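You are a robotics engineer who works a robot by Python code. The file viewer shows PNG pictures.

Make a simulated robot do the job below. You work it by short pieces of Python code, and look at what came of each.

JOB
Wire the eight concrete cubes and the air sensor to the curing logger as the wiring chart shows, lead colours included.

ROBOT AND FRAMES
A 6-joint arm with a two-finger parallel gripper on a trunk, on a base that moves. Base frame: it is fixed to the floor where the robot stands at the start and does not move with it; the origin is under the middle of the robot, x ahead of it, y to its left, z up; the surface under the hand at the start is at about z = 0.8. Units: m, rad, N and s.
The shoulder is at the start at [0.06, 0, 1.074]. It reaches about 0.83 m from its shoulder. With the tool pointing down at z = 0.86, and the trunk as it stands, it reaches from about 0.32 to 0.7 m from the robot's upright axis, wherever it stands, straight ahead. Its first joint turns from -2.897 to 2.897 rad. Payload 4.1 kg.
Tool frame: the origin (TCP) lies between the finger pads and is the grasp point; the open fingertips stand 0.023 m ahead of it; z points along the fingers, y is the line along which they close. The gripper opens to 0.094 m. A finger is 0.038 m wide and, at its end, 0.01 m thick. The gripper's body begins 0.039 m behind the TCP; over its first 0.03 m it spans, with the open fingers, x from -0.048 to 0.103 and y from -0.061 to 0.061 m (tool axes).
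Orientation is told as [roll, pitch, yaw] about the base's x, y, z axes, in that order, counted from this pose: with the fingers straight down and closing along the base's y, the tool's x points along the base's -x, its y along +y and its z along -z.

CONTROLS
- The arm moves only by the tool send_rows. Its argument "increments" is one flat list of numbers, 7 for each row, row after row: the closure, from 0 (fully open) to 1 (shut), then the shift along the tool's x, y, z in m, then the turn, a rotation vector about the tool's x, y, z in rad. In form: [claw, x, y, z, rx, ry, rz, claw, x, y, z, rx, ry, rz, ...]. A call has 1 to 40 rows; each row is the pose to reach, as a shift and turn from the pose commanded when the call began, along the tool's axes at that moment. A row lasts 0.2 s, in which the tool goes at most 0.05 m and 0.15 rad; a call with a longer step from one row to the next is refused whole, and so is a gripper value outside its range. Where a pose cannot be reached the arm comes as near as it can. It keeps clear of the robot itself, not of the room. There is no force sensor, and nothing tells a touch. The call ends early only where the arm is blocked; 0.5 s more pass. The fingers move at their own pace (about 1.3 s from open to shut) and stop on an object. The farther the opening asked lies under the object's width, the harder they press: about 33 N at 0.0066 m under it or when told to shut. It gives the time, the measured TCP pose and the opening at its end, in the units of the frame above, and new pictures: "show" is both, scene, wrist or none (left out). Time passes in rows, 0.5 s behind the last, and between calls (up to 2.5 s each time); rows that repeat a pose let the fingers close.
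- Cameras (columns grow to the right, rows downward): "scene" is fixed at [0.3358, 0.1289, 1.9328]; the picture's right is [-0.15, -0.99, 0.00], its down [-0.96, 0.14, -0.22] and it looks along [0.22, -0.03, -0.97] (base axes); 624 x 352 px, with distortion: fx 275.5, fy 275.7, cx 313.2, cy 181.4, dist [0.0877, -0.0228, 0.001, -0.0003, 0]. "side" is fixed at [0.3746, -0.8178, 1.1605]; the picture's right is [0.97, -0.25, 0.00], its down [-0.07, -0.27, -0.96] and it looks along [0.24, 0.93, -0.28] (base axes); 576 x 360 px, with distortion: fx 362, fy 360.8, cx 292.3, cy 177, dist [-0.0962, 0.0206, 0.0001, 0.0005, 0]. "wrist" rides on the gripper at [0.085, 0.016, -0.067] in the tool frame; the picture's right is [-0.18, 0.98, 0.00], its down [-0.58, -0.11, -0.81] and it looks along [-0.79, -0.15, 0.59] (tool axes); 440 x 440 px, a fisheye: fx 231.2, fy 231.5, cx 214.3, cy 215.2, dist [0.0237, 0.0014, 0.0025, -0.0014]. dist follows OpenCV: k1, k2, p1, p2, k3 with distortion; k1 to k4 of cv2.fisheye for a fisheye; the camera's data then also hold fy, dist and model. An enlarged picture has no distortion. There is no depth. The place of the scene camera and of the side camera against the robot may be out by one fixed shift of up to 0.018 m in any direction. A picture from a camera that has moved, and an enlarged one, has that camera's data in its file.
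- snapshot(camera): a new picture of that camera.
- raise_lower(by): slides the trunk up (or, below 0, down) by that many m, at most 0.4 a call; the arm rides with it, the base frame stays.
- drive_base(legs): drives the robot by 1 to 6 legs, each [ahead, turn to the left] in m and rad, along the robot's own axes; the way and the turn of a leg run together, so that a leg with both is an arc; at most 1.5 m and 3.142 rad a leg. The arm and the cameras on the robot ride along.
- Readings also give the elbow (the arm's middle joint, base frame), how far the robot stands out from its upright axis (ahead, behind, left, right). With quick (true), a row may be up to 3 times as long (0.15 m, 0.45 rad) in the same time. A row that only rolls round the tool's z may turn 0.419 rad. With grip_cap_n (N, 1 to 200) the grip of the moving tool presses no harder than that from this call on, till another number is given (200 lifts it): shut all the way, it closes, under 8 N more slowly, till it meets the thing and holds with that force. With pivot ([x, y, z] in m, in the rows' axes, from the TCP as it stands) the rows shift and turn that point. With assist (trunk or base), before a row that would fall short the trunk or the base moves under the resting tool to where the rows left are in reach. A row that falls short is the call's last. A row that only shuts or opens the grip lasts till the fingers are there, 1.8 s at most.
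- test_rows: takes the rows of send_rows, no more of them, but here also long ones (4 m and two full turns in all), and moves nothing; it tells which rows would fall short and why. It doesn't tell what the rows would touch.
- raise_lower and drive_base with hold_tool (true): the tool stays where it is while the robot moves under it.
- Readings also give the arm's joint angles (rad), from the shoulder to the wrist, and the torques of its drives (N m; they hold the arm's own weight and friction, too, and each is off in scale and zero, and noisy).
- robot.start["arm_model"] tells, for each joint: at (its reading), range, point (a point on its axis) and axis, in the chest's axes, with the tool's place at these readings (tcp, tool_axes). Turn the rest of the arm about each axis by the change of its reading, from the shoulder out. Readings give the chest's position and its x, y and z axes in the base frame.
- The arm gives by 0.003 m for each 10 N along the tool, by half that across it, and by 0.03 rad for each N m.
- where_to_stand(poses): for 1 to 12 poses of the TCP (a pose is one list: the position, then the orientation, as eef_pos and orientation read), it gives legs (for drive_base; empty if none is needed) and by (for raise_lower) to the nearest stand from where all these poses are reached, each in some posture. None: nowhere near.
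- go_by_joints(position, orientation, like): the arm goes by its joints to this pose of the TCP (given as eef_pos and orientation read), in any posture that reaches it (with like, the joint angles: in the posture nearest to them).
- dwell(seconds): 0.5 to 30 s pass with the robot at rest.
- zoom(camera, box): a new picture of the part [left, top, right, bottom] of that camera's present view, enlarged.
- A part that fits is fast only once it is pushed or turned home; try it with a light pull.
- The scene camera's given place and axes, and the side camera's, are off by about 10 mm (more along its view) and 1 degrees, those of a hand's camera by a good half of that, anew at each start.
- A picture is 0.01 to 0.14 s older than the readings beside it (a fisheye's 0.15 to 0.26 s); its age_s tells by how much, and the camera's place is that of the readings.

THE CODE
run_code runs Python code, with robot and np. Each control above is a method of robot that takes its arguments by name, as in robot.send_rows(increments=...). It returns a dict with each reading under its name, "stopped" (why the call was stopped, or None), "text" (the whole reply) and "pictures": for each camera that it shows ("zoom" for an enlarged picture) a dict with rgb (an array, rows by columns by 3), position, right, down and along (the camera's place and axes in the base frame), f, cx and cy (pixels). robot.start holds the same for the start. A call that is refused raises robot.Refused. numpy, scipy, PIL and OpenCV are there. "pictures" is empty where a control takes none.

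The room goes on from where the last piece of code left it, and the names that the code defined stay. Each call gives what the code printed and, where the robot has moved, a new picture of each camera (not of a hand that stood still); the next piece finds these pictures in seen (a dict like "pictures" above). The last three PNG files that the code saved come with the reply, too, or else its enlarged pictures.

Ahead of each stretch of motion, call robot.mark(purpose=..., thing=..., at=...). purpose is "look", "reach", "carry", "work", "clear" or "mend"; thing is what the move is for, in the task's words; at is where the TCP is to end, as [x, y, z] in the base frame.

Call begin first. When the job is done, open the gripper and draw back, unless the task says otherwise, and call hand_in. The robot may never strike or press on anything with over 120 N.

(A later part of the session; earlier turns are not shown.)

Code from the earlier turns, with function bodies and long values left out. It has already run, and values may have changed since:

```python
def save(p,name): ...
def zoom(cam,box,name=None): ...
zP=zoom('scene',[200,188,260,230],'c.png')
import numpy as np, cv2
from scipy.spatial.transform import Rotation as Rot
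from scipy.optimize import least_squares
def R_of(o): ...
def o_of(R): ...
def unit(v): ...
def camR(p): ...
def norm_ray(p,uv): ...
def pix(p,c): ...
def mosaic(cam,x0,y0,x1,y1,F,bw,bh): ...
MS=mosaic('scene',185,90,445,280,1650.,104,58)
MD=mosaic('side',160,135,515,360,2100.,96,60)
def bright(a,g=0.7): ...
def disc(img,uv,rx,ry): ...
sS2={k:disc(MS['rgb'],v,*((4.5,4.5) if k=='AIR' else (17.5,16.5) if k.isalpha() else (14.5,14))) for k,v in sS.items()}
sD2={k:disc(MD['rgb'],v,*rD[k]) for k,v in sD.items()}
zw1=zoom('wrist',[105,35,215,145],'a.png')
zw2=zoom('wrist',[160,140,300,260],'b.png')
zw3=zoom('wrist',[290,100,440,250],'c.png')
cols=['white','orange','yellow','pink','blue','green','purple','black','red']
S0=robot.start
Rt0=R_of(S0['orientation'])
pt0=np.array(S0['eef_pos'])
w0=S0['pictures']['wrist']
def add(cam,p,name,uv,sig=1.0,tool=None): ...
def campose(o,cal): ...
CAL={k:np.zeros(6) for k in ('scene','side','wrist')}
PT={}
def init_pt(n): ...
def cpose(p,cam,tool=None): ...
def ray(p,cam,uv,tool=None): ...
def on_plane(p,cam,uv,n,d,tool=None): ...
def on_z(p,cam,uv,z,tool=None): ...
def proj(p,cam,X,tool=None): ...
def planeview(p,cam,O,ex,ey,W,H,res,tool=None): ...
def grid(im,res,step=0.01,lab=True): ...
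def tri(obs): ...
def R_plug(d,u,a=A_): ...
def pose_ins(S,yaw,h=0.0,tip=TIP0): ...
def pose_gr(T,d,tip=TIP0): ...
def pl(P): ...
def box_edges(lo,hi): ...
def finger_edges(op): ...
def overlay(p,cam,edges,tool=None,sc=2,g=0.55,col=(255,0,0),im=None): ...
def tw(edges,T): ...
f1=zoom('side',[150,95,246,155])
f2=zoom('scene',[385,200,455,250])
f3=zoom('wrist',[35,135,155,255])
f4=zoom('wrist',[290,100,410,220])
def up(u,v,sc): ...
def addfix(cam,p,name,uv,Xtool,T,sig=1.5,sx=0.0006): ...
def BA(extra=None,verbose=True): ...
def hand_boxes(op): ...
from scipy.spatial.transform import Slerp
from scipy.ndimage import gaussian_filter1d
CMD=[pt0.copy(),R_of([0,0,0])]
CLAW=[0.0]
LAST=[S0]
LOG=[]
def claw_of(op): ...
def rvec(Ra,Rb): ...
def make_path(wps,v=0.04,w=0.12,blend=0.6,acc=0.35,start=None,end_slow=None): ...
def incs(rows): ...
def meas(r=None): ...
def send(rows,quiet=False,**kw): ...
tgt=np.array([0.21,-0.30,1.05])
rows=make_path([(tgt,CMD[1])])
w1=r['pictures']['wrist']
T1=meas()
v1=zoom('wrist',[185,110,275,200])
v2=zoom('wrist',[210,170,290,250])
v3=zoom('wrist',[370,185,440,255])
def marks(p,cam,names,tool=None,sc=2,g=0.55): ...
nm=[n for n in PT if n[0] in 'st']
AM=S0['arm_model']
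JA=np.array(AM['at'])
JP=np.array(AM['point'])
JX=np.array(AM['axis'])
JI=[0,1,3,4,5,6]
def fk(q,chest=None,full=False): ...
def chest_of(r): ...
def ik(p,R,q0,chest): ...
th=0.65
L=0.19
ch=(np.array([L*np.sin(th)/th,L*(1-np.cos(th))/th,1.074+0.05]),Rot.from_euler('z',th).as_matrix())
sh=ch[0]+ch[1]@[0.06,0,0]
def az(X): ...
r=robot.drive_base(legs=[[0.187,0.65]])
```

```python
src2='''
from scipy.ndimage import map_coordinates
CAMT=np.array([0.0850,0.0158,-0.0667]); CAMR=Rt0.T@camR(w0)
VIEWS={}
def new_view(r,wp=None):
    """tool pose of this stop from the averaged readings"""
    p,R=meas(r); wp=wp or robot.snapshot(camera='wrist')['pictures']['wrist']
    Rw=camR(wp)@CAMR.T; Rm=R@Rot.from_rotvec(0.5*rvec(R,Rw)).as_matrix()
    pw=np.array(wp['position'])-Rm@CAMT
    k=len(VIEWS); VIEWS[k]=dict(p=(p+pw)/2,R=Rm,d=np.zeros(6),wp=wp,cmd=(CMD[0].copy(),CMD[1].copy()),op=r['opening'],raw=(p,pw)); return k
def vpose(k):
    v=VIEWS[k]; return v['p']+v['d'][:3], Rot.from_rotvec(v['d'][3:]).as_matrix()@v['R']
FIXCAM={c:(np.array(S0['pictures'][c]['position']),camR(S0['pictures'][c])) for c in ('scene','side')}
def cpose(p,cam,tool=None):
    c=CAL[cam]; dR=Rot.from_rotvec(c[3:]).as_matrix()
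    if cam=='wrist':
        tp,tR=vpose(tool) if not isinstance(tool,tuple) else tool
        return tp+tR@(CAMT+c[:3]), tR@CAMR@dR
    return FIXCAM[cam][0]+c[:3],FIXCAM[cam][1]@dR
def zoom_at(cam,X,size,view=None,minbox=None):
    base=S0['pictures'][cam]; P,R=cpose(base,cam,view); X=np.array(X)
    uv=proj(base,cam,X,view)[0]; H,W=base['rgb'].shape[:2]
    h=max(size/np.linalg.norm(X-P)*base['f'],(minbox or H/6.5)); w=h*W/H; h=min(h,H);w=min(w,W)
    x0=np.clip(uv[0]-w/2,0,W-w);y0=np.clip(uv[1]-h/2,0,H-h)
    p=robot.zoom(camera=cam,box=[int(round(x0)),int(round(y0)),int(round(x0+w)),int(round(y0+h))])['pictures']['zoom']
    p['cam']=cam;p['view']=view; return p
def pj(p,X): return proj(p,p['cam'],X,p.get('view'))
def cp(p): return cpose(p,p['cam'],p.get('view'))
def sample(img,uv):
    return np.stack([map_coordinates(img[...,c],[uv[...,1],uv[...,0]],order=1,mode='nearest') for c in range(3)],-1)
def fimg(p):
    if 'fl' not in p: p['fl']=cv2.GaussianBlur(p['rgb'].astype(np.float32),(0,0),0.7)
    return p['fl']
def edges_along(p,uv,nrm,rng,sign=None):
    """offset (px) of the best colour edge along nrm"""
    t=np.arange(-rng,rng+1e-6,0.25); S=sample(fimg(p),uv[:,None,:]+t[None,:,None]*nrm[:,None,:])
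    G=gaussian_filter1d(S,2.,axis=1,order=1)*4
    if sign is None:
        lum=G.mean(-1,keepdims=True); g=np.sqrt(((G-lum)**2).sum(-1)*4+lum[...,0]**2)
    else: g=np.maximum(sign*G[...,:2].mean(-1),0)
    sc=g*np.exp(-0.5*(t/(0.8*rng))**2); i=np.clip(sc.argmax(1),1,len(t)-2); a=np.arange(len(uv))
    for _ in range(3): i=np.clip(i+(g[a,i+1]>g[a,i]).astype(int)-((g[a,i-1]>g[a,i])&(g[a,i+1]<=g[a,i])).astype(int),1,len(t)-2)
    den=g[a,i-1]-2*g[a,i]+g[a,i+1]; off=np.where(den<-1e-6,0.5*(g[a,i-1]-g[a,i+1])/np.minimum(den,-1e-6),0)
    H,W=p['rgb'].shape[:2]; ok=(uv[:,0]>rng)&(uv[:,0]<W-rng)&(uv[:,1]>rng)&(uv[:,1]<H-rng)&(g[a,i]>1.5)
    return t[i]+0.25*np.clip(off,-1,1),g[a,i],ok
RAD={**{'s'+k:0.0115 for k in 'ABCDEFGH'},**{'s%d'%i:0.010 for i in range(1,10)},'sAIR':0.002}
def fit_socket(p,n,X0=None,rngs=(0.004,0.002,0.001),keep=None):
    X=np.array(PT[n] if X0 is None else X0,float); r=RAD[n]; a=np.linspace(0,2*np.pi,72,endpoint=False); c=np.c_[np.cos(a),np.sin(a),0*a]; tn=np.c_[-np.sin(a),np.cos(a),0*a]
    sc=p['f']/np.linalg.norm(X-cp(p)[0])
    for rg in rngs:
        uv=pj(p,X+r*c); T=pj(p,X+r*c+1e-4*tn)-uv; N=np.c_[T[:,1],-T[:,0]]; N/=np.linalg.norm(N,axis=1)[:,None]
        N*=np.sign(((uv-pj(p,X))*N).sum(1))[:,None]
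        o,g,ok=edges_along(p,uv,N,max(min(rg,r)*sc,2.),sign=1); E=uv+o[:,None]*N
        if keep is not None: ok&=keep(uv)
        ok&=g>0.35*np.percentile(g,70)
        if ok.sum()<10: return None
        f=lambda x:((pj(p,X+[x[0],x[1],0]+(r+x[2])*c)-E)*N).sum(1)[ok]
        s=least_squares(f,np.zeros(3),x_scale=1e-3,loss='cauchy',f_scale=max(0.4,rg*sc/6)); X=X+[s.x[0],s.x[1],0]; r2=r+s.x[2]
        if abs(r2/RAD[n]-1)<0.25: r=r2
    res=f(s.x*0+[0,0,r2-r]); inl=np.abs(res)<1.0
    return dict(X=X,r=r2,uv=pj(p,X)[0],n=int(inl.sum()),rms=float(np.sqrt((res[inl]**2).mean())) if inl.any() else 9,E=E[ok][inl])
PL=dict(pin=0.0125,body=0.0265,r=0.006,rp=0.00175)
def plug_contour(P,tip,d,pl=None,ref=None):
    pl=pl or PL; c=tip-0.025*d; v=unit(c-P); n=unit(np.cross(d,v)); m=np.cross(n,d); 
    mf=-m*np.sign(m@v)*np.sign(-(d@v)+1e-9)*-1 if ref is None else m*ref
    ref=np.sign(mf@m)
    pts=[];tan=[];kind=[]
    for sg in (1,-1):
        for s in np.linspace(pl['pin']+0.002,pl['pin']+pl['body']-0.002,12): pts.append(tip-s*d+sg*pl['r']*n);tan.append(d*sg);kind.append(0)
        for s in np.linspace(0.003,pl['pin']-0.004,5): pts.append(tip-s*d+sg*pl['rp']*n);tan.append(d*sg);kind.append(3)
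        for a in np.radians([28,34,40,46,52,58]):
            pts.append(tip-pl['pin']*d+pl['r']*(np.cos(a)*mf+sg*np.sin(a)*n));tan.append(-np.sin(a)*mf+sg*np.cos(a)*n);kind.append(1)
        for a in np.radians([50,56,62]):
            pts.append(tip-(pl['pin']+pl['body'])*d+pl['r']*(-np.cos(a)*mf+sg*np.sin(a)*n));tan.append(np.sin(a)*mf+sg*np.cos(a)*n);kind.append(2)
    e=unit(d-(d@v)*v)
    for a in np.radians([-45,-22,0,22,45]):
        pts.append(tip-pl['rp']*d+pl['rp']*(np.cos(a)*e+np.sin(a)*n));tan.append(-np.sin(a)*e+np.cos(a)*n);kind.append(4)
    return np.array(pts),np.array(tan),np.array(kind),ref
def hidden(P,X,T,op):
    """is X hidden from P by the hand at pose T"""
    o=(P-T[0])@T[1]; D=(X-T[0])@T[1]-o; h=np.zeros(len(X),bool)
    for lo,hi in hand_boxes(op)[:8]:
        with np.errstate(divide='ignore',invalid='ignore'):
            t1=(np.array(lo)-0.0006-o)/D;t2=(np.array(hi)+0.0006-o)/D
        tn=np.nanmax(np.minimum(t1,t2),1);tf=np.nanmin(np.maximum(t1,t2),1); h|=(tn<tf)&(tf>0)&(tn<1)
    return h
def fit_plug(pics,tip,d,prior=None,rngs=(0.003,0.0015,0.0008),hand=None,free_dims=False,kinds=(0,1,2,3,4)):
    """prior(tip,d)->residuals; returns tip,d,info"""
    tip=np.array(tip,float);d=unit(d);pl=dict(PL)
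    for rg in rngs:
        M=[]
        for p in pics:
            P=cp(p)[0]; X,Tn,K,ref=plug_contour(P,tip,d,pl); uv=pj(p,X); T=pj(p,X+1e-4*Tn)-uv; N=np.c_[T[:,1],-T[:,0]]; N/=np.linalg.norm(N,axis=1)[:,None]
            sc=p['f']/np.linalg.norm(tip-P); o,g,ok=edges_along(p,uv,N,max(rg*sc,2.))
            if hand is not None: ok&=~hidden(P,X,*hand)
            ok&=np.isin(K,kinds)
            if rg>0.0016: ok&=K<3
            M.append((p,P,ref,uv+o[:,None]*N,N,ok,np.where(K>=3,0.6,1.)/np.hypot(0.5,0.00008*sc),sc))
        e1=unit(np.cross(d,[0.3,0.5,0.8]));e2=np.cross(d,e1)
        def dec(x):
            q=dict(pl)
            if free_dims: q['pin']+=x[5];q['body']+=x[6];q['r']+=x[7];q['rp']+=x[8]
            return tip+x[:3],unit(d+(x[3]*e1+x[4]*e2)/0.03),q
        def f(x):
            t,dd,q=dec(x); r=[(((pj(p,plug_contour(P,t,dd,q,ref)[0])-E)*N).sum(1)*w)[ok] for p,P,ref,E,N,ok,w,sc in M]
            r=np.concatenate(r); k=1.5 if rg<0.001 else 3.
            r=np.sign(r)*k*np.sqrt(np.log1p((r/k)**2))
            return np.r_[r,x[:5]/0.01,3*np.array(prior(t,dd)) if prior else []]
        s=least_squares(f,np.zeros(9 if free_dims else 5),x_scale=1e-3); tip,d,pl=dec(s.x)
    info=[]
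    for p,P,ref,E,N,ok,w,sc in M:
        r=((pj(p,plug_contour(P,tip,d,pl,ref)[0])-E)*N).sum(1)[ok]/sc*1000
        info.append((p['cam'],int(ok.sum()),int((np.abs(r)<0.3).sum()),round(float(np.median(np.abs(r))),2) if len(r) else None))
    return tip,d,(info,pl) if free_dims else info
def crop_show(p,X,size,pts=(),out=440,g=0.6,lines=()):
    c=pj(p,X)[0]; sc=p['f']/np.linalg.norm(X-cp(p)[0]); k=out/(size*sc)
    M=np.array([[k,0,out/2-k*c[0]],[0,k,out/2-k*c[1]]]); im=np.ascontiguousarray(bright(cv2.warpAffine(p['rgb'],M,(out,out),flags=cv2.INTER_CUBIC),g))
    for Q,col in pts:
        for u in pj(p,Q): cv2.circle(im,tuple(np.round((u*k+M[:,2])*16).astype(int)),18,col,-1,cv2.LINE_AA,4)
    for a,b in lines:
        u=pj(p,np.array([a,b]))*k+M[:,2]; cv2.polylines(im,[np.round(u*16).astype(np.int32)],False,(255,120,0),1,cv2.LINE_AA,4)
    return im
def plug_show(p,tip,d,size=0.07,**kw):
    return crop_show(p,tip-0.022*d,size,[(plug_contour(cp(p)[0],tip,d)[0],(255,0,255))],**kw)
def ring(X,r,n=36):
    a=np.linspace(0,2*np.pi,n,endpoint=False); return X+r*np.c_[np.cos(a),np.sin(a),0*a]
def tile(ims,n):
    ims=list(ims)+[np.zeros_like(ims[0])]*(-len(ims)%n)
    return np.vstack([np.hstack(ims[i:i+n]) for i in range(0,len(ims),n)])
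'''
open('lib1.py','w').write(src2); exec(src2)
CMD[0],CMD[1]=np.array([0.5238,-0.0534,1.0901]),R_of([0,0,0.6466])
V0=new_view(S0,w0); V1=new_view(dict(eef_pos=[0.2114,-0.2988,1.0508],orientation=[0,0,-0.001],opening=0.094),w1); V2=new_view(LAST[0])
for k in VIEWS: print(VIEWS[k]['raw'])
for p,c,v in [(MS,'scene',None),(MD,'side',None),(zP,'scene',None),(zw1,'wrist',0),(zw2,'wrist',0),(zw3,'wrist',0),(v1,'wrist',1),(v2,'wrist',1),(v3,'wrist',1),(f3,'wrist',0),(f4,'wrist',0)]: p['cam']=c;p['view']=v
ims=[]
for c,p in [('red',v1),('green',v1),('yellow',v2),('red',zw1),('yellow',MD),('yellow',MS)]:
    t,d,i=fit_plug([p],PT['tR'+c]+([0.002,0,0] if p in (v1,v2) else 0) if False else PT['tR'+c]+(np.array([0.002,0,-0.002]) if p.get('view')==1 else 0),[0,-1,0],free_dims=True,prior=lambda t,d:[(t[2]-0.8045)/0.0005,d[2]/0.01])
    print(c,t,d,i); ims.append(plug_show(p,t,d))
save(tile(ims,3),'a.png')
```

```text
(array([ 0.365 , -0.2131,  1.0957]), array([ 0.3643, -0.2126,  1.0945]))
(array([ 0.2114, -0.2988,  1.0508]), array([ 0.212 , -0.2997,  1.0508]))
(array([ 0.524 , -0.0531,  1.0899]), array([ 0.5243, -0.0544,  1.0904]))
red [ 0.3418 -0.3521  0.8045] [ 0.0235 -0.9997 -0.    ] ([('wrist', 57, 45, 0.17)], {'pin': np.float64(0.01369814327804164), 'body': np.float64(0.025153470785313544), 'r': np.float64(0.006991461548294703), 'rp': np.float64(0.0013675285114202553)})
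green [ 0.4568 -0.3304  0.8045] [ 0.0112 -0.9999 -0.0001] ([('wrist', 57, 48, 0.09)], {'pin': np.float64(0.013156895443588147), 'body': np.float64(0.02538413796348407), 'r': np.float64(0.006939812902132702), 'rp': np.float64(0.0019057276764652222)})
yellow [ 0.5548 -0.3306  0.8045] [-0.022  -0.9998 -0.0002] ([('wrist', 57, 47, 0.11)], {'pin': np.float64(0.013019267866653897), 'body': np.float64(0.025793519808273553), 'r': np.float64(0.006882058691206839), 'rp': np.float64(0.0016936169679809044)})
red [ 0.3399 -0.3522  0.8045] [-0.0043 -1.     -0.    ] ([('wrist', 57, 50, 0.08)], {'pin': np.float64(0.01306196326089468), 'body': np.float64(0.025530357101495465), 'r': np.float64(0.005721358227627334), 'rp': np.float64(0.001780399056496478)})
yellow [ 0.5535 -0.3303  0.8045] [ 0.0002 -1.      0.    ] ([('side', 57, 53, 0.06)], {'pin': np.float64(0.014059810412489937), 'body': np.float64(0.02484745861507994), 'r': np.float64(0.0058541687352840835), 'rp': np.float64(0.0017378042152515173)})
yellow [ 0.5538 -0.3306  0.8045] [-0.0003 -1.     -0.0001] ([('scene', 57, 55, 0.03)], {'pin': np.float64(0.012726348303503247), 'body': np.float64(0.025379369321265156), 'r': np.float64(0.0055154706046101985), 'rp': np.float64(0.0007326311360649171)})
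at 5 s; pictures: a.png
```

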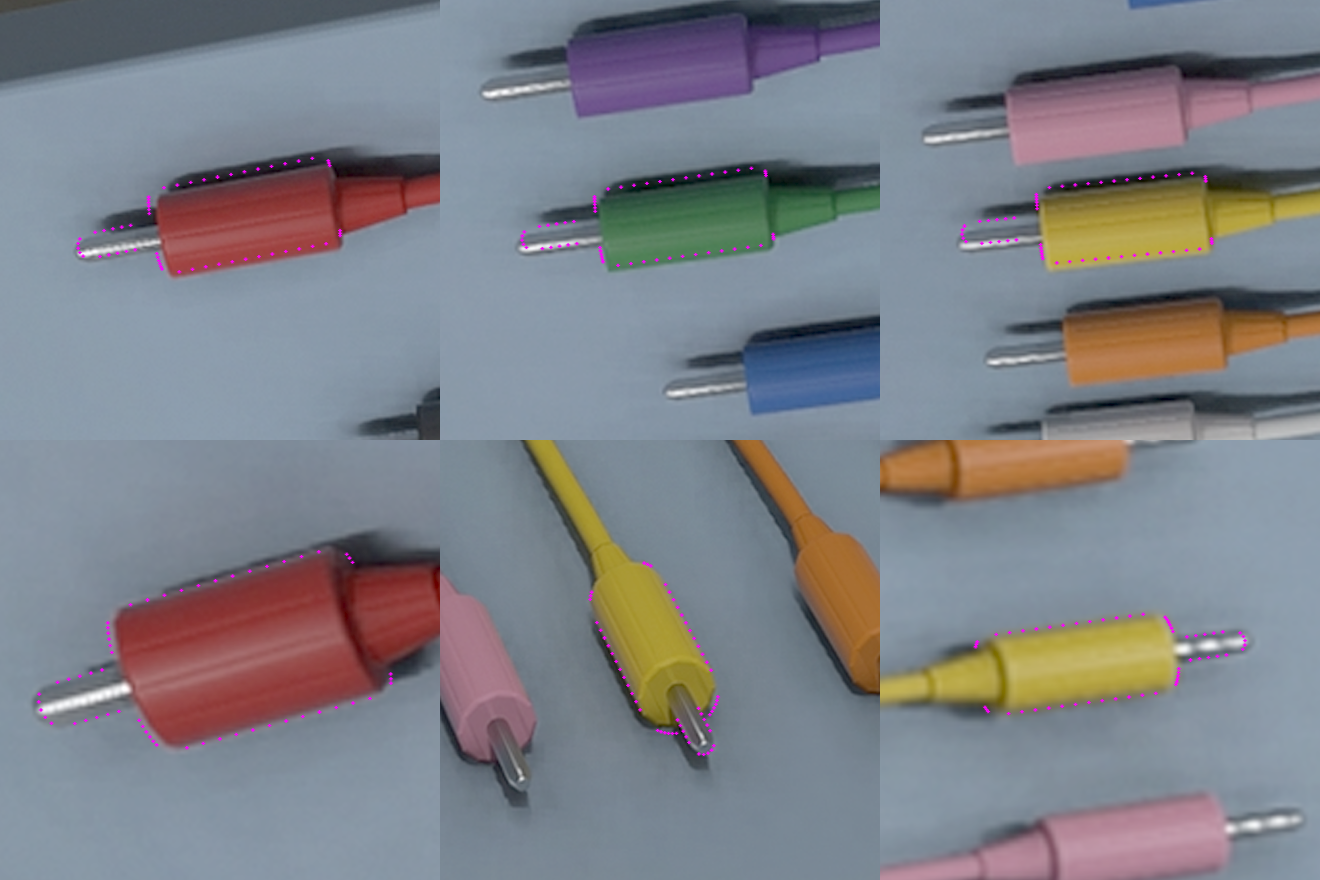

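```python
src3='''
PL=dict(pin=0.0133,body=0.0254,r=0.0058,rp=0.00175)
def edges_w(p,uv,nrm,rng,w):
    t=np.arange(-rng,rng+1e-6,0.25); S=sample(fimg(p),uv[:,None,:]+t[None,:,None]*nrm[:,None,:])@w
    g=np.maximum(-gaussian_filter1d(S,2.,axis=1,order=1)*4,0)
    sc=g*np.exp(-0.5*(t/(0.9*rng))**2); i=np.clip(sc.argmax(1),1,len(t)-2); a=np.arange(len(uv))
    for _ in range(3): i=np.clip(i+(g[a,i+1]>g[a,i]).astype(int)-((g[a,i-1]>g[a,i])&(g[a,i+1]<=g[a,i])).astype(int),1,len(t)-2)
    den=g[a,i-1]-2*g[a,i]+g[a,i+1]; off=np.where(den<-1e-6,0.5*(g[a,i-1]-g[a,i+1])/np.minimum(den,-1e-6),0)
    H,W=p['rgb'].shape[:2]; ok=(uv[:,0]>rng)&(uv[:,0]<W-rng)&(uv[:,1]>rng)&(uv[:,1]<H-rng)&(g[a,i]>0.8)&(np.abs(t[i])<rng-0.5)
    return t[i]+0.25*np.clip(off,-1,1),g[a,i],ok
BODYC=dict(white=(175,178,178),orange=(150,78,28),yellow=(155,135,28),pink=(160,102,128),blue=(32,68,130),green=(38,95,48),purple=(78,45,112),black=(30,32,35),red=(125,32,30))
BGC=dict(mat=(88,108,126),logger=(150,120,22),cube=(100,100,98),air=(170,170,165))
def colour_w(col,bg):
    b=np.array(BODYC[col],float);m=unit(BGC[bg])
    if col=='black' or (col=='white' and bg!='mat' and bg!='logger'): return np.ones(3)/3*(-1 if col=='black' else 1)
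    w=unit(b-(b@m)*m)
    if col=='white': w=unit(w+0.35*np.ones(3))
    return w
def fit_plug(pics,col,tip,d,prior=None,bg='mat',rngs=(0.003,0.0015,0.0008),hand=None,free_dims=False,kinds=(0,1,2,3,4)):
    tip=np.array(tip,float);d=unit(d);pl=dict(PL)
    for rg in rngs:
        M=[]
        for p in pics:
            P=cp(p)[0]; X,Tn,K,ref=plug_contour(P,tip,d,pl); uv=pj(p,X); T=pj(p,X+1e-4*Tn)-uv; N=np.c_[T[:,1],-T[:,0]]; N/=np.linalg.norm(N,axis=1)[:,None]
            cen=np.where((K<3)[:,None],pj(p,tip-0.026*d),pj(p,tip-0.008*d)); N*=np.sign(((uv-cen)*N).sum(1))[:,None]
            sc=p['f']/np.linalg.norm(tip-P); o,g,ok=edges_w(p,uv,N,max(rg*sc,2.),colour_w(col,p.get('bg',bg)))
            o2,g2,ok2=edges_along(p,uv,N,max(rg*sc,2.)); o=np.where(K<3,o,o2); ok=np.where(K<3,ok,ok2)
            if hand is not None: ok&=~hidden(P,X,*hand)
            ok&=np.isin(K,kinds)
            if rg>0.001 or sc<2500: ok&=K<3
            M.append((p,P,ref,uv+o[:,None]*N,N,ok,np.where(K>=3,0.4,1.)/np.hypot(0.4,0.0001*sc),sc))
        e1=unit(np.cross(d,[0.3,0.5,0.8]));e2=np.cross(d,e1)
        def dec(x):
            q=dict(pl)
            if free_dims: q['body']+=x[5];q['r']+=x[6]
            return tip+x[:3],unit(d+(x[3]*e1+x[4]*e2)/0.03),q
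        def f(x):
            t,dd,q=dec(x); r=[(((pj(p,plug_contour(P,t,dd,q,ref)[0])-E)*N).sum(1)*w)[ok] for p,P,ref,E,N,ok,w,sc in M]
            r=np.concatenate(r); k=1.5 if rg<0.001 else 5. if rg<0.002 else 10.
            r=np.sign(r)*k*np.sqrt(np.log1p((r/k)**2))
            return np.r_[r,x[:5]/0.005,3*np.array(prior(t,dd)) if prior else []]
        s=least_squares(f,np.zeros(7 if free_dims else 5),x_scale=1e-3,max_nfev=25); tip,d,pl=dec(s.x)
    info=[]
    for p,P,ref,E,N,ok,w,sc in M:
        r=((pj(p,plug_contour(P,tip,d,pl,ref)[0])-E)*N).sum(1)[ok]/sc*1000
        info.append((p['cam'],int(ok.sum()),int((np.abs(r)<0.3).sum()),round(float(np.median(np.abs(r))),2) if len(r) else None))
    return tip,d,(info,{k:round(float(v),4) for k,v in pl.items()}) if free_dims else info
OB=[]
def addo(p,name,uv,sig): OB.append(dict(cam=p['cam'],view=p.get('view'),name=name,r=norm_ray(p,uv)[0],s=sig/p['f']))
FIXT={}
def BA(verbose=True,vs=0.0004,vr=0.0008):
    names=sorted({o['name'] for o in OB}); vids=sorted({o['view'] for o in OB if o['view'] is not None}|{v[0] for v in FIXT.values()})
    idx={n:i for i,n in enumerate(names)}; vi={v:i for i,v in enumerate(vids)}; nv=len(vids)
    x0=np.r_[CAL['scene'],CAL['side'],CAL['wrist'],np.concatenate([VIEWS[v]['d'] for v in vids]),np.concatenate([PT[n] for n in names])]
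    ci=np.array([0 if o['cam']=='scene' else 1 if o['cam']=='side' else 2+vi[o['view']] for o in OB]); pi=np.array([idx[o['name']] for o in OB])
    rs=np.array([o['r'] for o in OB]);ss=np.array([o['s'] for o in OB]); Vp=np.array([VIEWS[v]['p'] for v in vids]);VR=np.array([VIEWS[v]['R'] for v in vids])
    def parts(x):
        C=x[:18].reshape(3,6);D=x[18:18+6*nv].reshape(nv,6);X=x[18+6*nv:].reshape(-1,3); dR=Rot.from_rotvec(C[:,3:]).as_matrix()
        tp=Vp+D[:,:3];tR=Rot.from_rotvec(D[:,3:]).as_matrix()@VR
        P=np.vstack([FIXCAM['scene'][0]+C[0,:3],FIXCAM['side'][0]+C[1,:3],tp+tR@(CAMT+C[2,:3])])
        R=np.concatenate([[FIXCAM['scene'][1]@dR[0],FIXCAM['side'][1]@dR[1]],tR@CAMR@dR[2]])
        c=np.einsum('nji,nj->ni',R[ci],X[pi]-P[ci]); c/=np.linalg.norm(c,axis=1)[:,None]
        return C,D,X,tp,tR,(c-rs)/ss[:,None]
    mat=[idx[n] for n in names if n[:2] in('pL','pR')]
    def f(x):
        C,D,X,tp,tR,e=parts(x); g=lambda n:X[idx[n]]
        r=[e.ravel(),C[0,:3]/0.016,C[1,:3]/0.016,C[0,3:]/0.015,C[1,3:]/0.015,C[2,:3]/0.01,C[2,3:]/0.01,D[:,:3].ravel()/vs,D[:,3:].ravel()/vr]
        z=np.array([g('s'+k)[2] for k in 'ABCDEFGH']); r.append((z-z.mean())/0.0001)
        L=np.array([g('s%d'%i) for i in range(1,10)]); r.append((L[:,2]-L[:,2].mean())/0.00005)
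        r.append((L[2:]-2*L[1:-1]+L[:-2]).ravel()/0.00005)
        zp=X[mat,2]; r.append((zp-zp.mean())/0.0002)
        r.append([(z.mean()-L[:,2].mean()-0.04)/0.0004,(z.mean()-zp.mean()-0.0944)/0.0005])
        for n,(v,Xt,sx) in FIXT.items(): r.append((g(n)-tp[vi[v]]-tR[vi[v]]@Xt)/sx)
        return np.concatenate(r)
    s=least_squares(f,x0,x_scale=0.001,loss='soft_l1',f_scale=2.,max_nfev=40)
    C,D,X,tp,tR,e=parts(s.x)
    for i,k in enumerate(['scene','side','wrist']): CAL[k]=C[i].copy()
    for v in vids: VIEWS[v]['d']=D[vi[v]].copy()
    for n in names: PT[n]=X[idx[n]].copy()
    e=np.linalg.norm(e,axis=1)
    if verbose:
        print('cost',round(s.cost,1),'rms',np.sqrt((e**2).mean()).round(2),'n',len(e))
        for o,ee in zip(OB,e):
            if ee>3: print('  out',o['cam'],o['view'],o['name'],round(ee,1))
        for k in CAL: print(k,(CAL[k][:3]*1000).round(1),np.degrees(CAL[k][3:]).round(2))
        for v in vids[-6:]: print(' view',v,(VIEWS[v]['d']*1000).round(1))
'''
open('lib2.py','w').write(src3); exec(src3)
ims=[]
for c,p in [('red',v1),('green',v1),('yellow',v2),('white',v2),('black',v1),('red',zw1),('yellow',MD),('yellow',MS),('white',MS)]:
    t,d,i=fit_plug([p],c,PT['tR'+c]+(np.array([0.002,0,-0.002]) if p.get('view')==1 else 0),[0,-1,0],free_dims=True,prior=lambda t,d:[(t[2]-0.8045)/0.0005,d[2]/0.01])
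    print(c,t,d,i); ims.append(plug_show(p,t,d))
save(tile(ims,3),'a.png')
```

```text
red [ 0.3425 -0.3521  0.8045] [ 0.001  -1.      0.0001] ([('wrist', 57, 51, 0.05)], {'pin': 0.0133, 'body': 0.0258, 'r': 0.0059, 'rp': 0.0018})
green [ 0.4584 -0.3309  0.8045] [ 0.0043 -1.      0.    ] ([('wrist', 42, 40, 0.06)], {'pin': 0.0133, 'body': 0.0259, 'r': 0.0056, 'rp': 0.0018})
yellow [ 0.557  -0.3311  0.8045] [-0.0013 -1.     -0.    ] ([('wrist', 42, 42, 0.04)], {'pin': 0.0133, 'body': 0.0259, 'r': 0.0059, 'rp': 0.0018})
white [ 0.6196 -0.3382  0.8045] [-0.0077 -1.      0.    ] ([('wrist', 42, 41, 0.03)], {'pin': 0.0133, 'body': 0.0258, 'r': 0.0061, 'rp': 0.0018})
black [ 0.386  -0.3193  0.8045] [ 0.0146 -0.9999 -0.0003] ([('wrist', 57, 43, 0.11)], {'pin': 0.0133, 'body': 0.0258, 'r': 0.007, 'rp': 0.0018})
red [ 0.34   -0.3525  0.8045] [ 0.0027 -1.     -0.    ] ([('wrist', 42, 41, 0.04)], {'pin': 0.0133, 'body': 0.0257, 'r': 0.0057, 'rp': 0.0018})
yellow [ 0.5536 -0.3295  0.8045] [ 0.     -1.      0.0001] ([('side', 57, 54, 0.05)], {'pin': 0.0133, 'body': 0.0249, 'r': 0.0058, 'rp': 0.0018})
yellow [ 0.5538 -0.3312  0.8045] [-0.0001 -1.     -0.0001] ([('scene', 42, 39, 0.02)], {'pin': 0.0133, 'body': 0.0255, 'r': 0.0054, 'rp': 0.0018})
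white [ 0.6164 -0.3385  0.8045] [-0.0058 -1.      0.0001] ([('scene', 42, 41, 0.05)], {'pin': 0.0133, 'body': 0.0233, 'r': 0.0052, 'rp': 0.0018})
at 5 s; pictures: a.png
```

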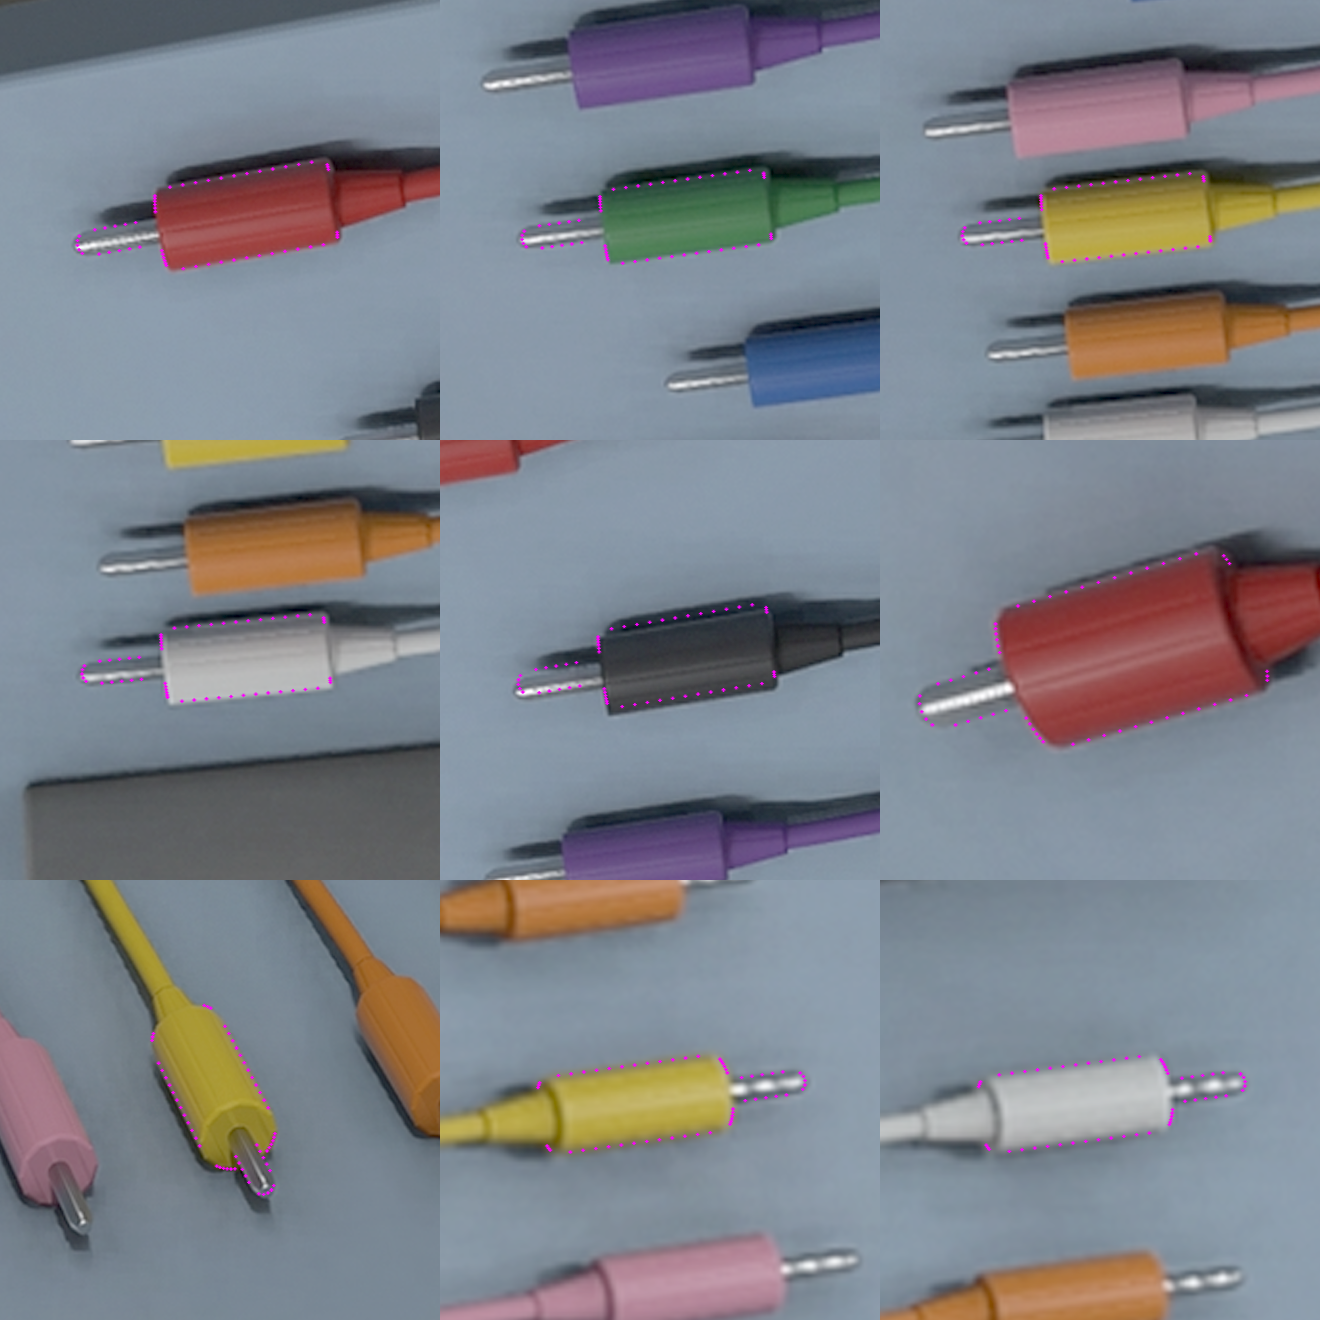

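```python
PL.update(pin=0.013,body=0.026,r=0.0058)
DIR={'L':np.array([0,1.,0]),'R':np.array([0,-1.,0])}
for c in cols:
    for sd in 'LR': PT['p'+sd+c]=PT['t'+sd+c]-0.026*DIR[sd]
def inview(p,X,m=15):
    uv=pj(p,X)[0];H,W=p['rgb'].shape[:2]; return m<uv[0]<W-m and m<uv[1]<H-m and (X-cp(p)[0])@cp(p)[1][:,2]>0
def obs_plug(p,sd,c,shift=0,ims=None,hand=None):
    n='p'+sd+c; z=PT[n][2]
    t,d,i=fit_plug([p],c,PT[n]+0.026*DIR[sd]+shift,DIR[sd],prior=lambda t,d:[(t[2]-z)/0.0005,d[2]/0.01,d[0]/0.03],hand=hand)
    sc=p['f']/np.linalg.norm(t-cp(p)[0])
    if i[0][2]>=30: addo(p,n,pj(p,t-0.026*d)[0],np.hypot(0.35,0.00012*sc))
    else: print('skip',n,i)
    if ims is not None: ims.append(plug_show(p,t,d,out=200))
def obs_sock(p,n,ims=None,**kw):
    f=fit_socket(p,n,**kw)
    if f is None or f['n']<35: print('skip',n,f and f['n']); return
    addo(p,n,f['uv'],0.3 if p['cam']!='wrist' else 0.5)
    if ims is not None: ims.append(crop_show(p,f['X'],0.04,[(ring(f['X'],f['r']),(255,0,255))],out=200))
    return f
OB.clear(); ims=[]
for k,v in sS2.items(): addo(MS,'s'+k,v,0.3)
for k,v in sD2.items(): addo(MD,'s'+k,v,0.4)
for c in cols:
    if c!='black':
        obs_plug(MS,'L',c); obs_plug(MD,'R',c)
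        if c!='red': obs_plug(MS,'R',c)
        for p in (zw1,zw2,v1,v2):
            if inview(p,PT['pR'+c],30): obs_plug(p,'R',c,np.array([0.003,0,0]) if p['view']==1 else 0)
for n,uv in {'sH':(139.5,334),'sG':(314,316.5)}.items(): addo(zw2,n,uv,0.8)
for n,uv in {'s1':(298.5,283),'s2':(266,288.5),'sB':(341.5,357)}.items(): addo(zw3,n,uv,1.)
for k,v in {'s1':(614,568),'s2':(495,581),'sB':(742,780)}.items(): addo(v3,k,up(*v,2),1.0)
f1['cam']='side';f2['cam']='scene'
for p,n,uv,Xt,sg in [(f3,'g0a',up(495,164,1.7),[.019,-.047,.023],1.5),(f3,'g0b',up(666,405,1.7),[-.019,-.047,.023],1.5),(f4,'g0c',up(120,240,1.7),[.019,.047,.023],1.5),(f4,'g0d',up(69,512,1.7),[-.019,.047,.023],3),
  (f1,'g0e',up(293,591,2),[.0195,-.056,.023],1.5),(f1,'g0f',up(614,577,2),[-.0195,-.056,.023],1.5),(f2,'g0g',up(402,341,2),[-.0195,.056,.022],1.5),(f2,'g0h',up(440,517,2),[.0195,.056,.022],1.5)]:
    addo(p,n,uv,sg); FIXT[n]=(0,np.array(Xt),0.0005)
BA()
Z2={}
for n in ['s2','s3','s4','s5','s6','s7','s8','s9','sG','sH','sD']:
    Z2[n]=zoom_at('wrist',PT[n],0.06,V2); f=obs_sock(Z2[n],n,ims,rngs=(0.006,0.003,0.0015))
    if f: print(n,((f['X']-PT[n])*1000).round(1),round(f['r'],4),f['n'],round(f['rms'],2))
for sd,c in [('R','white'),('R','orange'),('R','yellow'),('L','pink'),('L','blue'),('L','green'),('L','purple')]:
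    Z2[sd+c]=zoom_at('wrist',PT['p'+sd+c],0.08,V2); obs_plug(Z2[sd+c],sd,c,ims=ims)
save(tile(ims,6),'a.png')
BA()
for n in sorted(PT):
    if n[0] in 'sp': print(n,PT[n])
```

```text
skip pLwhite [('scene', 42, 12, 0.43)]
skip pRwhite [('scene', 42, 13, 0.42)]
skip pLorange [('scene', 42, 12, 0.41)]
skip pRorange [('scene', 42, 10, 0.42)]
skip pLyellow [('scene', 42, 11, 0.37)]
skip pRyellow [('scene', 42, 12, 0.4)]
skip pLpink [('scene', 42, 13, 0.35)]
skip pRpink [('scene', 42, 13, 0.36)]
skip pRpink [('wrist', 42, 29, 0.15)]
skip pRblue [('wrist', 42, 24, 0.28)]
skip pLgreen [('scene', 42, 11, 0.45)]
skip pRgreen [('scene', 42, 12, 0.47)]
skip pRgreen [('wrist', 42, 14, 0.33)]
skip pLpurple [('scene', 42, 17, 0.33)]
skip pRpurple [('scene', 42, 14, 0.35)]
skip pRpurple [('wrist', 42, 12, 0.37)]
skip pLred [('scene', 42, 12, 0.42)]
cost 14.5 rms 0.46 n 75
scene [15.7 -8.1 -1.2] [ 0.39 -0.46 -0.55]
side [16.  12.2  7.7] [ 0.43 -0.4  -0.14]
wrist [-15.7  -0.3   4.5] [ 0.07 -0.51  0.04]
 view 0 [ 0.3 -0.   0.1 -0.1  0.2  0. ]
 view 1 [-0.3  0.  -0.1  0.1 -0.2  0. ]
s2 [3.7 3.  0. ] 0.0101 72 0.1
s3 [3.5 2.6 0. ] 0.0101 72 0.12
s4 [3.4 2.3 0. ] 0.0101 72 0.1
s5 [3.2 2.  0. ] 0.0101 72 0.12
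s6 [3.1 1.9 0. ] 0.0101 72 0.11
s7 [2.7 1.5 0. ] 0.01 72 0.15
s8 [2.6 1.3 0. ] 0.01 72 0.17
s9 [2.4 1.3 0. ] 0.0101 72 0.13
sG [1.2 1.1 0. ] 0.0119 56 0.1
sH [0.2 2.  0. ] 0.0118 72 0.1
sD [0.2 1.6 0. ] 0.0118 72 0.1
skip pRwhite [('wrist', 30, 1, 0.69)]
skip pRorange [('wrist', 38, 3, 0.78)]
skip pRyellow [('wrist', 36, 4, 0.68)]
skip pLblue [('wrist', 21, 10, 0.35)]
skip pLgreen [('wrist', 42, 11, 0.41)]
skip pLpurple [('wrist', 42, 20, 0.33)]
cost 23.3 rms 0.52 n 87
scene [17.6 -8.4  3.9] [ 0.31 -0.55 -0.44]
side [15.2 10.2  7.8] [ 0.44 -0.28 -0.11]
wrist [-15.6   0.1   4.1] [ 0.15 -0.58 -0.  ]
 view 0 [ 0.7  0.1  0.1  0.3 -0.5 -0.2]
 view 1 [-0.4 -0.   0.1  0.5 -0.6 -0.4]
 view 2 [-0.2 -0.1 -0.2 -2.1  0.4  0.6]
pLblack [0.3804 0.4985 0.8052]
pLblue [0.4873 0.5068 0.8057]
pLgreen [0.4542 0.4883 0.8052]
pLorange [0.5863 0.4879 0.8052]
pLpink [0.5184 0.4862 0.8057]
pLpurple [0.4215 0.4875 0.8052]
pLred [0.3387 0.4664 0.8052]
pLwhite [0.6208 0.4804 0.8052]
pLyellow [0.5532 0.4876 0.8052]
pRblack [ 0.3838 -0.294   0.8052]
pRblue [ 0.493  -0.2848  0.8056]
pRgreen [ 0.4547 -0.3035  0.8057]
pRorange [ 0.5862 -0.3035  0.8057]
pRpink [ 0.5253 -0.3051  0.8057]
pRpurple [ 0.4216 -0.3034  0.8057]
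pRred [ 0.3398 -0.3246  0.8057]
pRwhite [ 0.6158 -0.3104  0.8057]
pRyellow [ 0.5533 -0.3035  0.8057]
s1 [0.704  0.2479 0.8595]
s2 [0.708  0.2121 0.8596]
s3 [0.7119 0.1763 0.8596]
s4 [0.7159 0.1405 0.8596]
s5 [0.7198 0.1047 0.8595]
s6 [0.7238 0.069  0.8595]
s7 [0.7277 0.0332 0.8595]
s8 [ 0.7317 -0.0025  0.8595]
s9 [ 0.7356 -0.0383  0.8595]
sA [0.8403 0.4857 0.8995]
sAIR [0.8553 0.0922 0.9099]
sB [0.8371 0.3575 0.8996]
sC [ 0.8485 -0.1642  0.8995]
sD [ 0.8452 -0.3026  0.8995]
sE [0.7162 0.4942 0.8995]
sF [0.6992 0.3599 0.8995]
sG [ 0.714  -0.1753  0.8995]
sH [ 0.7153 -0.3025  0.8995]
at 5 s; pictures: a.png
```

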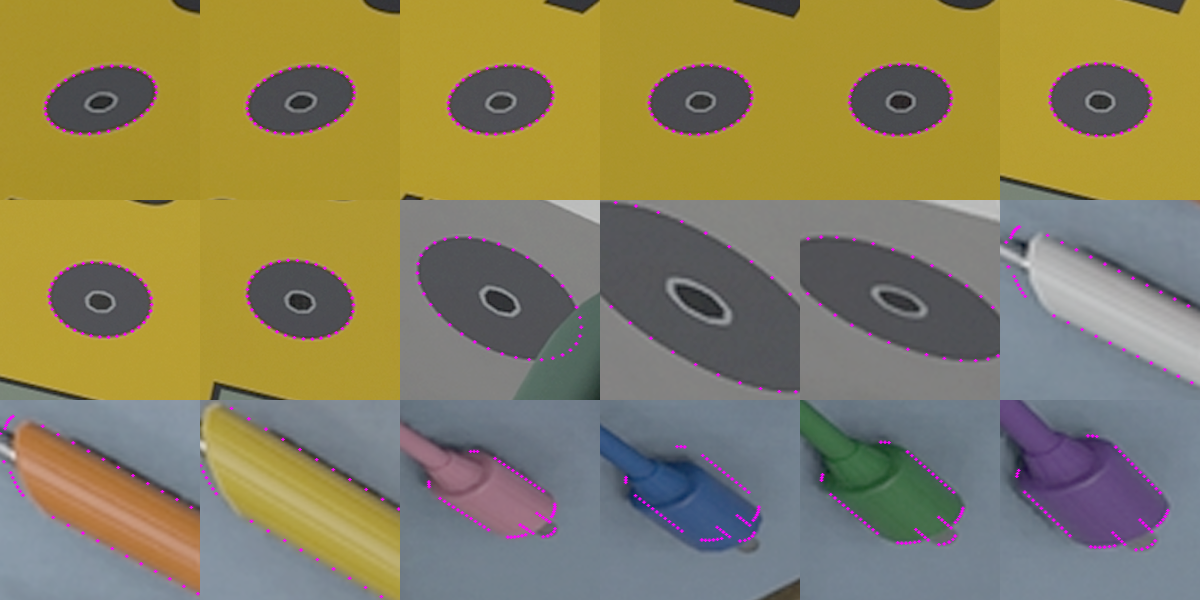

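```python
src4='''
_pix0=globals().get('_pix0',pix); _nr0=globals().get('_nr0',norm_ray)
def pix(p,c): return _pix0(p,np.atleast_2d(c)@p['Rv'] if 'Rv' in p else c)
def norm_ray(p,uv):
    r=_nr0(p,uv); return r@p['Rv'].T if 'Rv' in p else r
def recenter(p,X,size):
    P,R=cp(p); z=unit((X-P)@R); x=unit(np.cross([0,1,0],z)); Rv=np.c_[x,np.cross(z,x),z]
    f=p['f']/(z[2]**1.3 if p.get('model')!='fisheye' else 1); n=int(np.clip(size/np.linalg.norm(X-P)*f,60,900))
    yy,xx=np.mgrid[0:n,0:n]; c=np.stack([(xx-n/2)/f,(yy-n/2)/f,np.ones_like(xx)],-1).reshape(-1,3)@Rv.T
    uv=pix(p,c).reshape(n,n,2).astype(np.float32)
    return dict(rgb=cv2.remap(p['rgb'],uv[...,0],uv[...,1],cv2.INTER_CUBIC,borderMode=cv2.BORDER_REPLICATE),f=f,cx=n/2,cy=n/2,Rv=Rv,cam=p['cam'],view=p.get('view'))
def look(cam,X,size,view=None):
    p=zoom_at(cam,X,size,view); return recenter(p,np.array(X),size) if cam=='wrist' else p
def fit_plug(pics,col,tip,d,prior=None,bg='mat',rngs=(0.003,0.0015,0.0008),hand=None,kinds=(0,1,2,3,4),rs=0.0003):
    tip=np.array(tip,float);d=unit(d);pls=[dict(PL) for p in pics]
    for rg in rngs:
        M=[]
        for p,pl in zip(pics,pls):
            P=cp(p)[0]; X,Tn,K,ref=plug_contour(P,tip,d,pl); uv=pj(p,X); T=pj(p,X+1e-4*Tn)-uv; N=np.c_[T[:,1],-T[:,0]]; N/=np.linalg.norm(N,axis=1)[:,None]
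            cen=np.where((K<3)[:,None],pj(p,tip-0.026*d),pj(p,tip-0.008*d)); N*=np.sign(((uv-cen)*N).sum(1))[:,None]
            sc=p['f']/np.linalg.norm(tip-P); o,g,ok=edges_w(p,uv,N,max(rg*sc,2.),colour_w(col,p.get('bg',bg)))
            o2,g2,ok2=edges_along(p,uv,N,max(rg*sc,2.)); o=np.where(K<3,o,o2); ok=np.where(K<3,ok,ok2)
            if hand is not None: ok&=~hidden(P,X,*hand)
            ok&=np.isin(K,p.get('kinds',kinds))
            if rg>0.001 or sc<2500 or unit(tip-P)@d>0.75: ok&=K<3
            M.append((p,P,ref,uv+o[:,None]*N,N,ok,np.where(K>=3,0.4,1.)/np.hypot(0.4,0.0001*sc),sc))
        e1=unit(np.cross(d,[0.3,0.5,0.8]));e2=np.cross(d,e1)
        def dec(x): return tip+x[:3],unit(d+(x[3]*e1+x[4]*e2)/0.03),[dict(PL,r=PL['r']+a) for a in x[5:]]
        def f(x):
            t,dd,qs=dec(x); r=[(((pj(p,plug_contour(P,t,dd,q,ref)[0])-E)*N).sum(1)*w)[ok] for (p,P,ref,E,N,ok,w,sc),q in zip(M,qs)]
            r=np.concatenate(r); k=1.5 if rg<0.001 else 5. if rg<0.002 else 10.
            r=np.sign(r)*k*np.sqrt(np.log1p((r/k)**2))
            return np.r_[r,x[:5]/0.005,3*x[5:]/rs,3*np.array(prior(t,dd)) if prior else []]
        s=least_squares(f,np.zeros(5+len(pics)),x_scale=1e-3,max_nfev=25); tip,d,pls=dec(s.x)
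    info=[]
    for (p,P,ref,E,N,ok,w,sc),pl in zip(M,pls):
        r=((pj(p,plug_contour(P,tip,d,pl,ref)[0])-E)*N).sum(1)[ok]/sc*1000
        info.append((p['cam'],int(ok.sum()),int((np.abs(r)<0.3).sum()),round(float(np.median(np.abs(r))),2) if len(r) else None,round(float(pl['r'])*1000,2)))
    return tip,d,info
'''
open('lib3.py','w').write(src4); exec(src4)
OB[:]=[o for o in OB if o['name'][0]!='p']; ims=[]
for c in cols:
    if c!='black':
        obs_plug(MS,'L',c); obs_plug(MD,'R',c)
        if c!='red': obs_plug(MS,'R',c)
        for p in (zw1,zw2,v1,v2):
            if inview(p,PT['pR'+c],30): obs_plug(recenter(p,PT['pR'+c],0.08),'R',c)
for sd,c in [('R','white'),('R','orange'),('R','yellow'),('L','pink'),('L','blue'),('L','green'),('L','purple')]:
    obs_plug(look('wrist',PT['p'+sd+c],0.08,V2),sd,c,ims=ims)
VIEWS[2]['R']=R_of([0.0003,0,0.6466]); VIEWS[1]['R']=R_of([0,0,-0.0003]); VIEWS[0]['R']=R_of([0,0.0005,-0.0003])
BA(); save(tile(ims,4),'a.png')
for n in sorted(PT):
    if n[0] in 'sp': print(n,PT[n])
```

```text
cost 26.0 rms 0.54 n 110
scene [18.2 -8.6  3.4] [ 0.28 -0.54 -0.42]
side [15.4 10.5  7.6] [ 0.44 -0.28 -0.08]
wrist [-15.7   0.    4.1] [ 0.21 -0.58  0.07]
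 view 0 [ 0.7  0.  -0.   0.1 -0.1 -0.3]
 view 1 [-0.4  0.   0.1  0.4 -0.9 -0.3]
 view 2 [-0.2 -0.  -0.1 -1.2  0.4  0.6]
pLblack [0.3804 0.4985 0.8052]
pLblue [0.4874 0.5064 0.8056]
pLgreen [0.4545 0.4877 0.8057]
pLorange [0.5865 0.4878 0.8056]
pLpink [0.5187 0.4862 0.8057]
pLpurple [0.4216 0.4877 0.8056]
pLred [0.3388 0.4666 0.8056]
pLwhite [0.6212 0.4807 0.8056]
pLyellow [0.5536 0.4878 0.8056]
pRblack [ 0.3838 -0.294   0.8052]
pRblue [ 0.493  -0.2849  0.8056]
pRgreen [ 0.4546 -0.3035  0.8056]
pRorange [ 0.5861 -0.3035  0.8057]
pRpink [ 0.5253 -0.3051  0.8057]
pRpurple [ 0.4215 -0.3034  0.8056]
pRred [ 0.3398 -0.3245  0.8057]
pRwhite [ 0.6157 -0.3104  0.8057]
pRyellow [ 0.5533 -0.3035  0.8056]
s1 [0.7039 0.2475 0.8595]
s2 [0.7078 0.2117 0.8595]
s3 [0.7118 0.1759 0.8595]
s4 [0.7157 0.1402 0.8595]
s5 [0.7196 0.1044 0.8595]
s6 [0.7236 0.0687 0.8595]
s7 [0.7275 0.0329 0.8595]
s8 [ 0.7314 -0.0028  0.8595]
s9 [ 0.7354 -0.0385  0.8595]
sA [0.8401 0.4851 0.8995]
sAIR [0.855  0.0918 0.9098]
sB [0.8369 0.357  0.8995]
sC [ 0.8482 -0.1644  0.8995]
sD [ 0.8448 -0.3027  0.8995]
sE [0.7162 0.4936 0.8995]
sF [0.6991 0.3594 0.8995]
sG [ 0.7138 -0.1755  0.8994]
sH [ 0.715  -0.3026  0.8995]
at 5 s; pictures: a.png
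```

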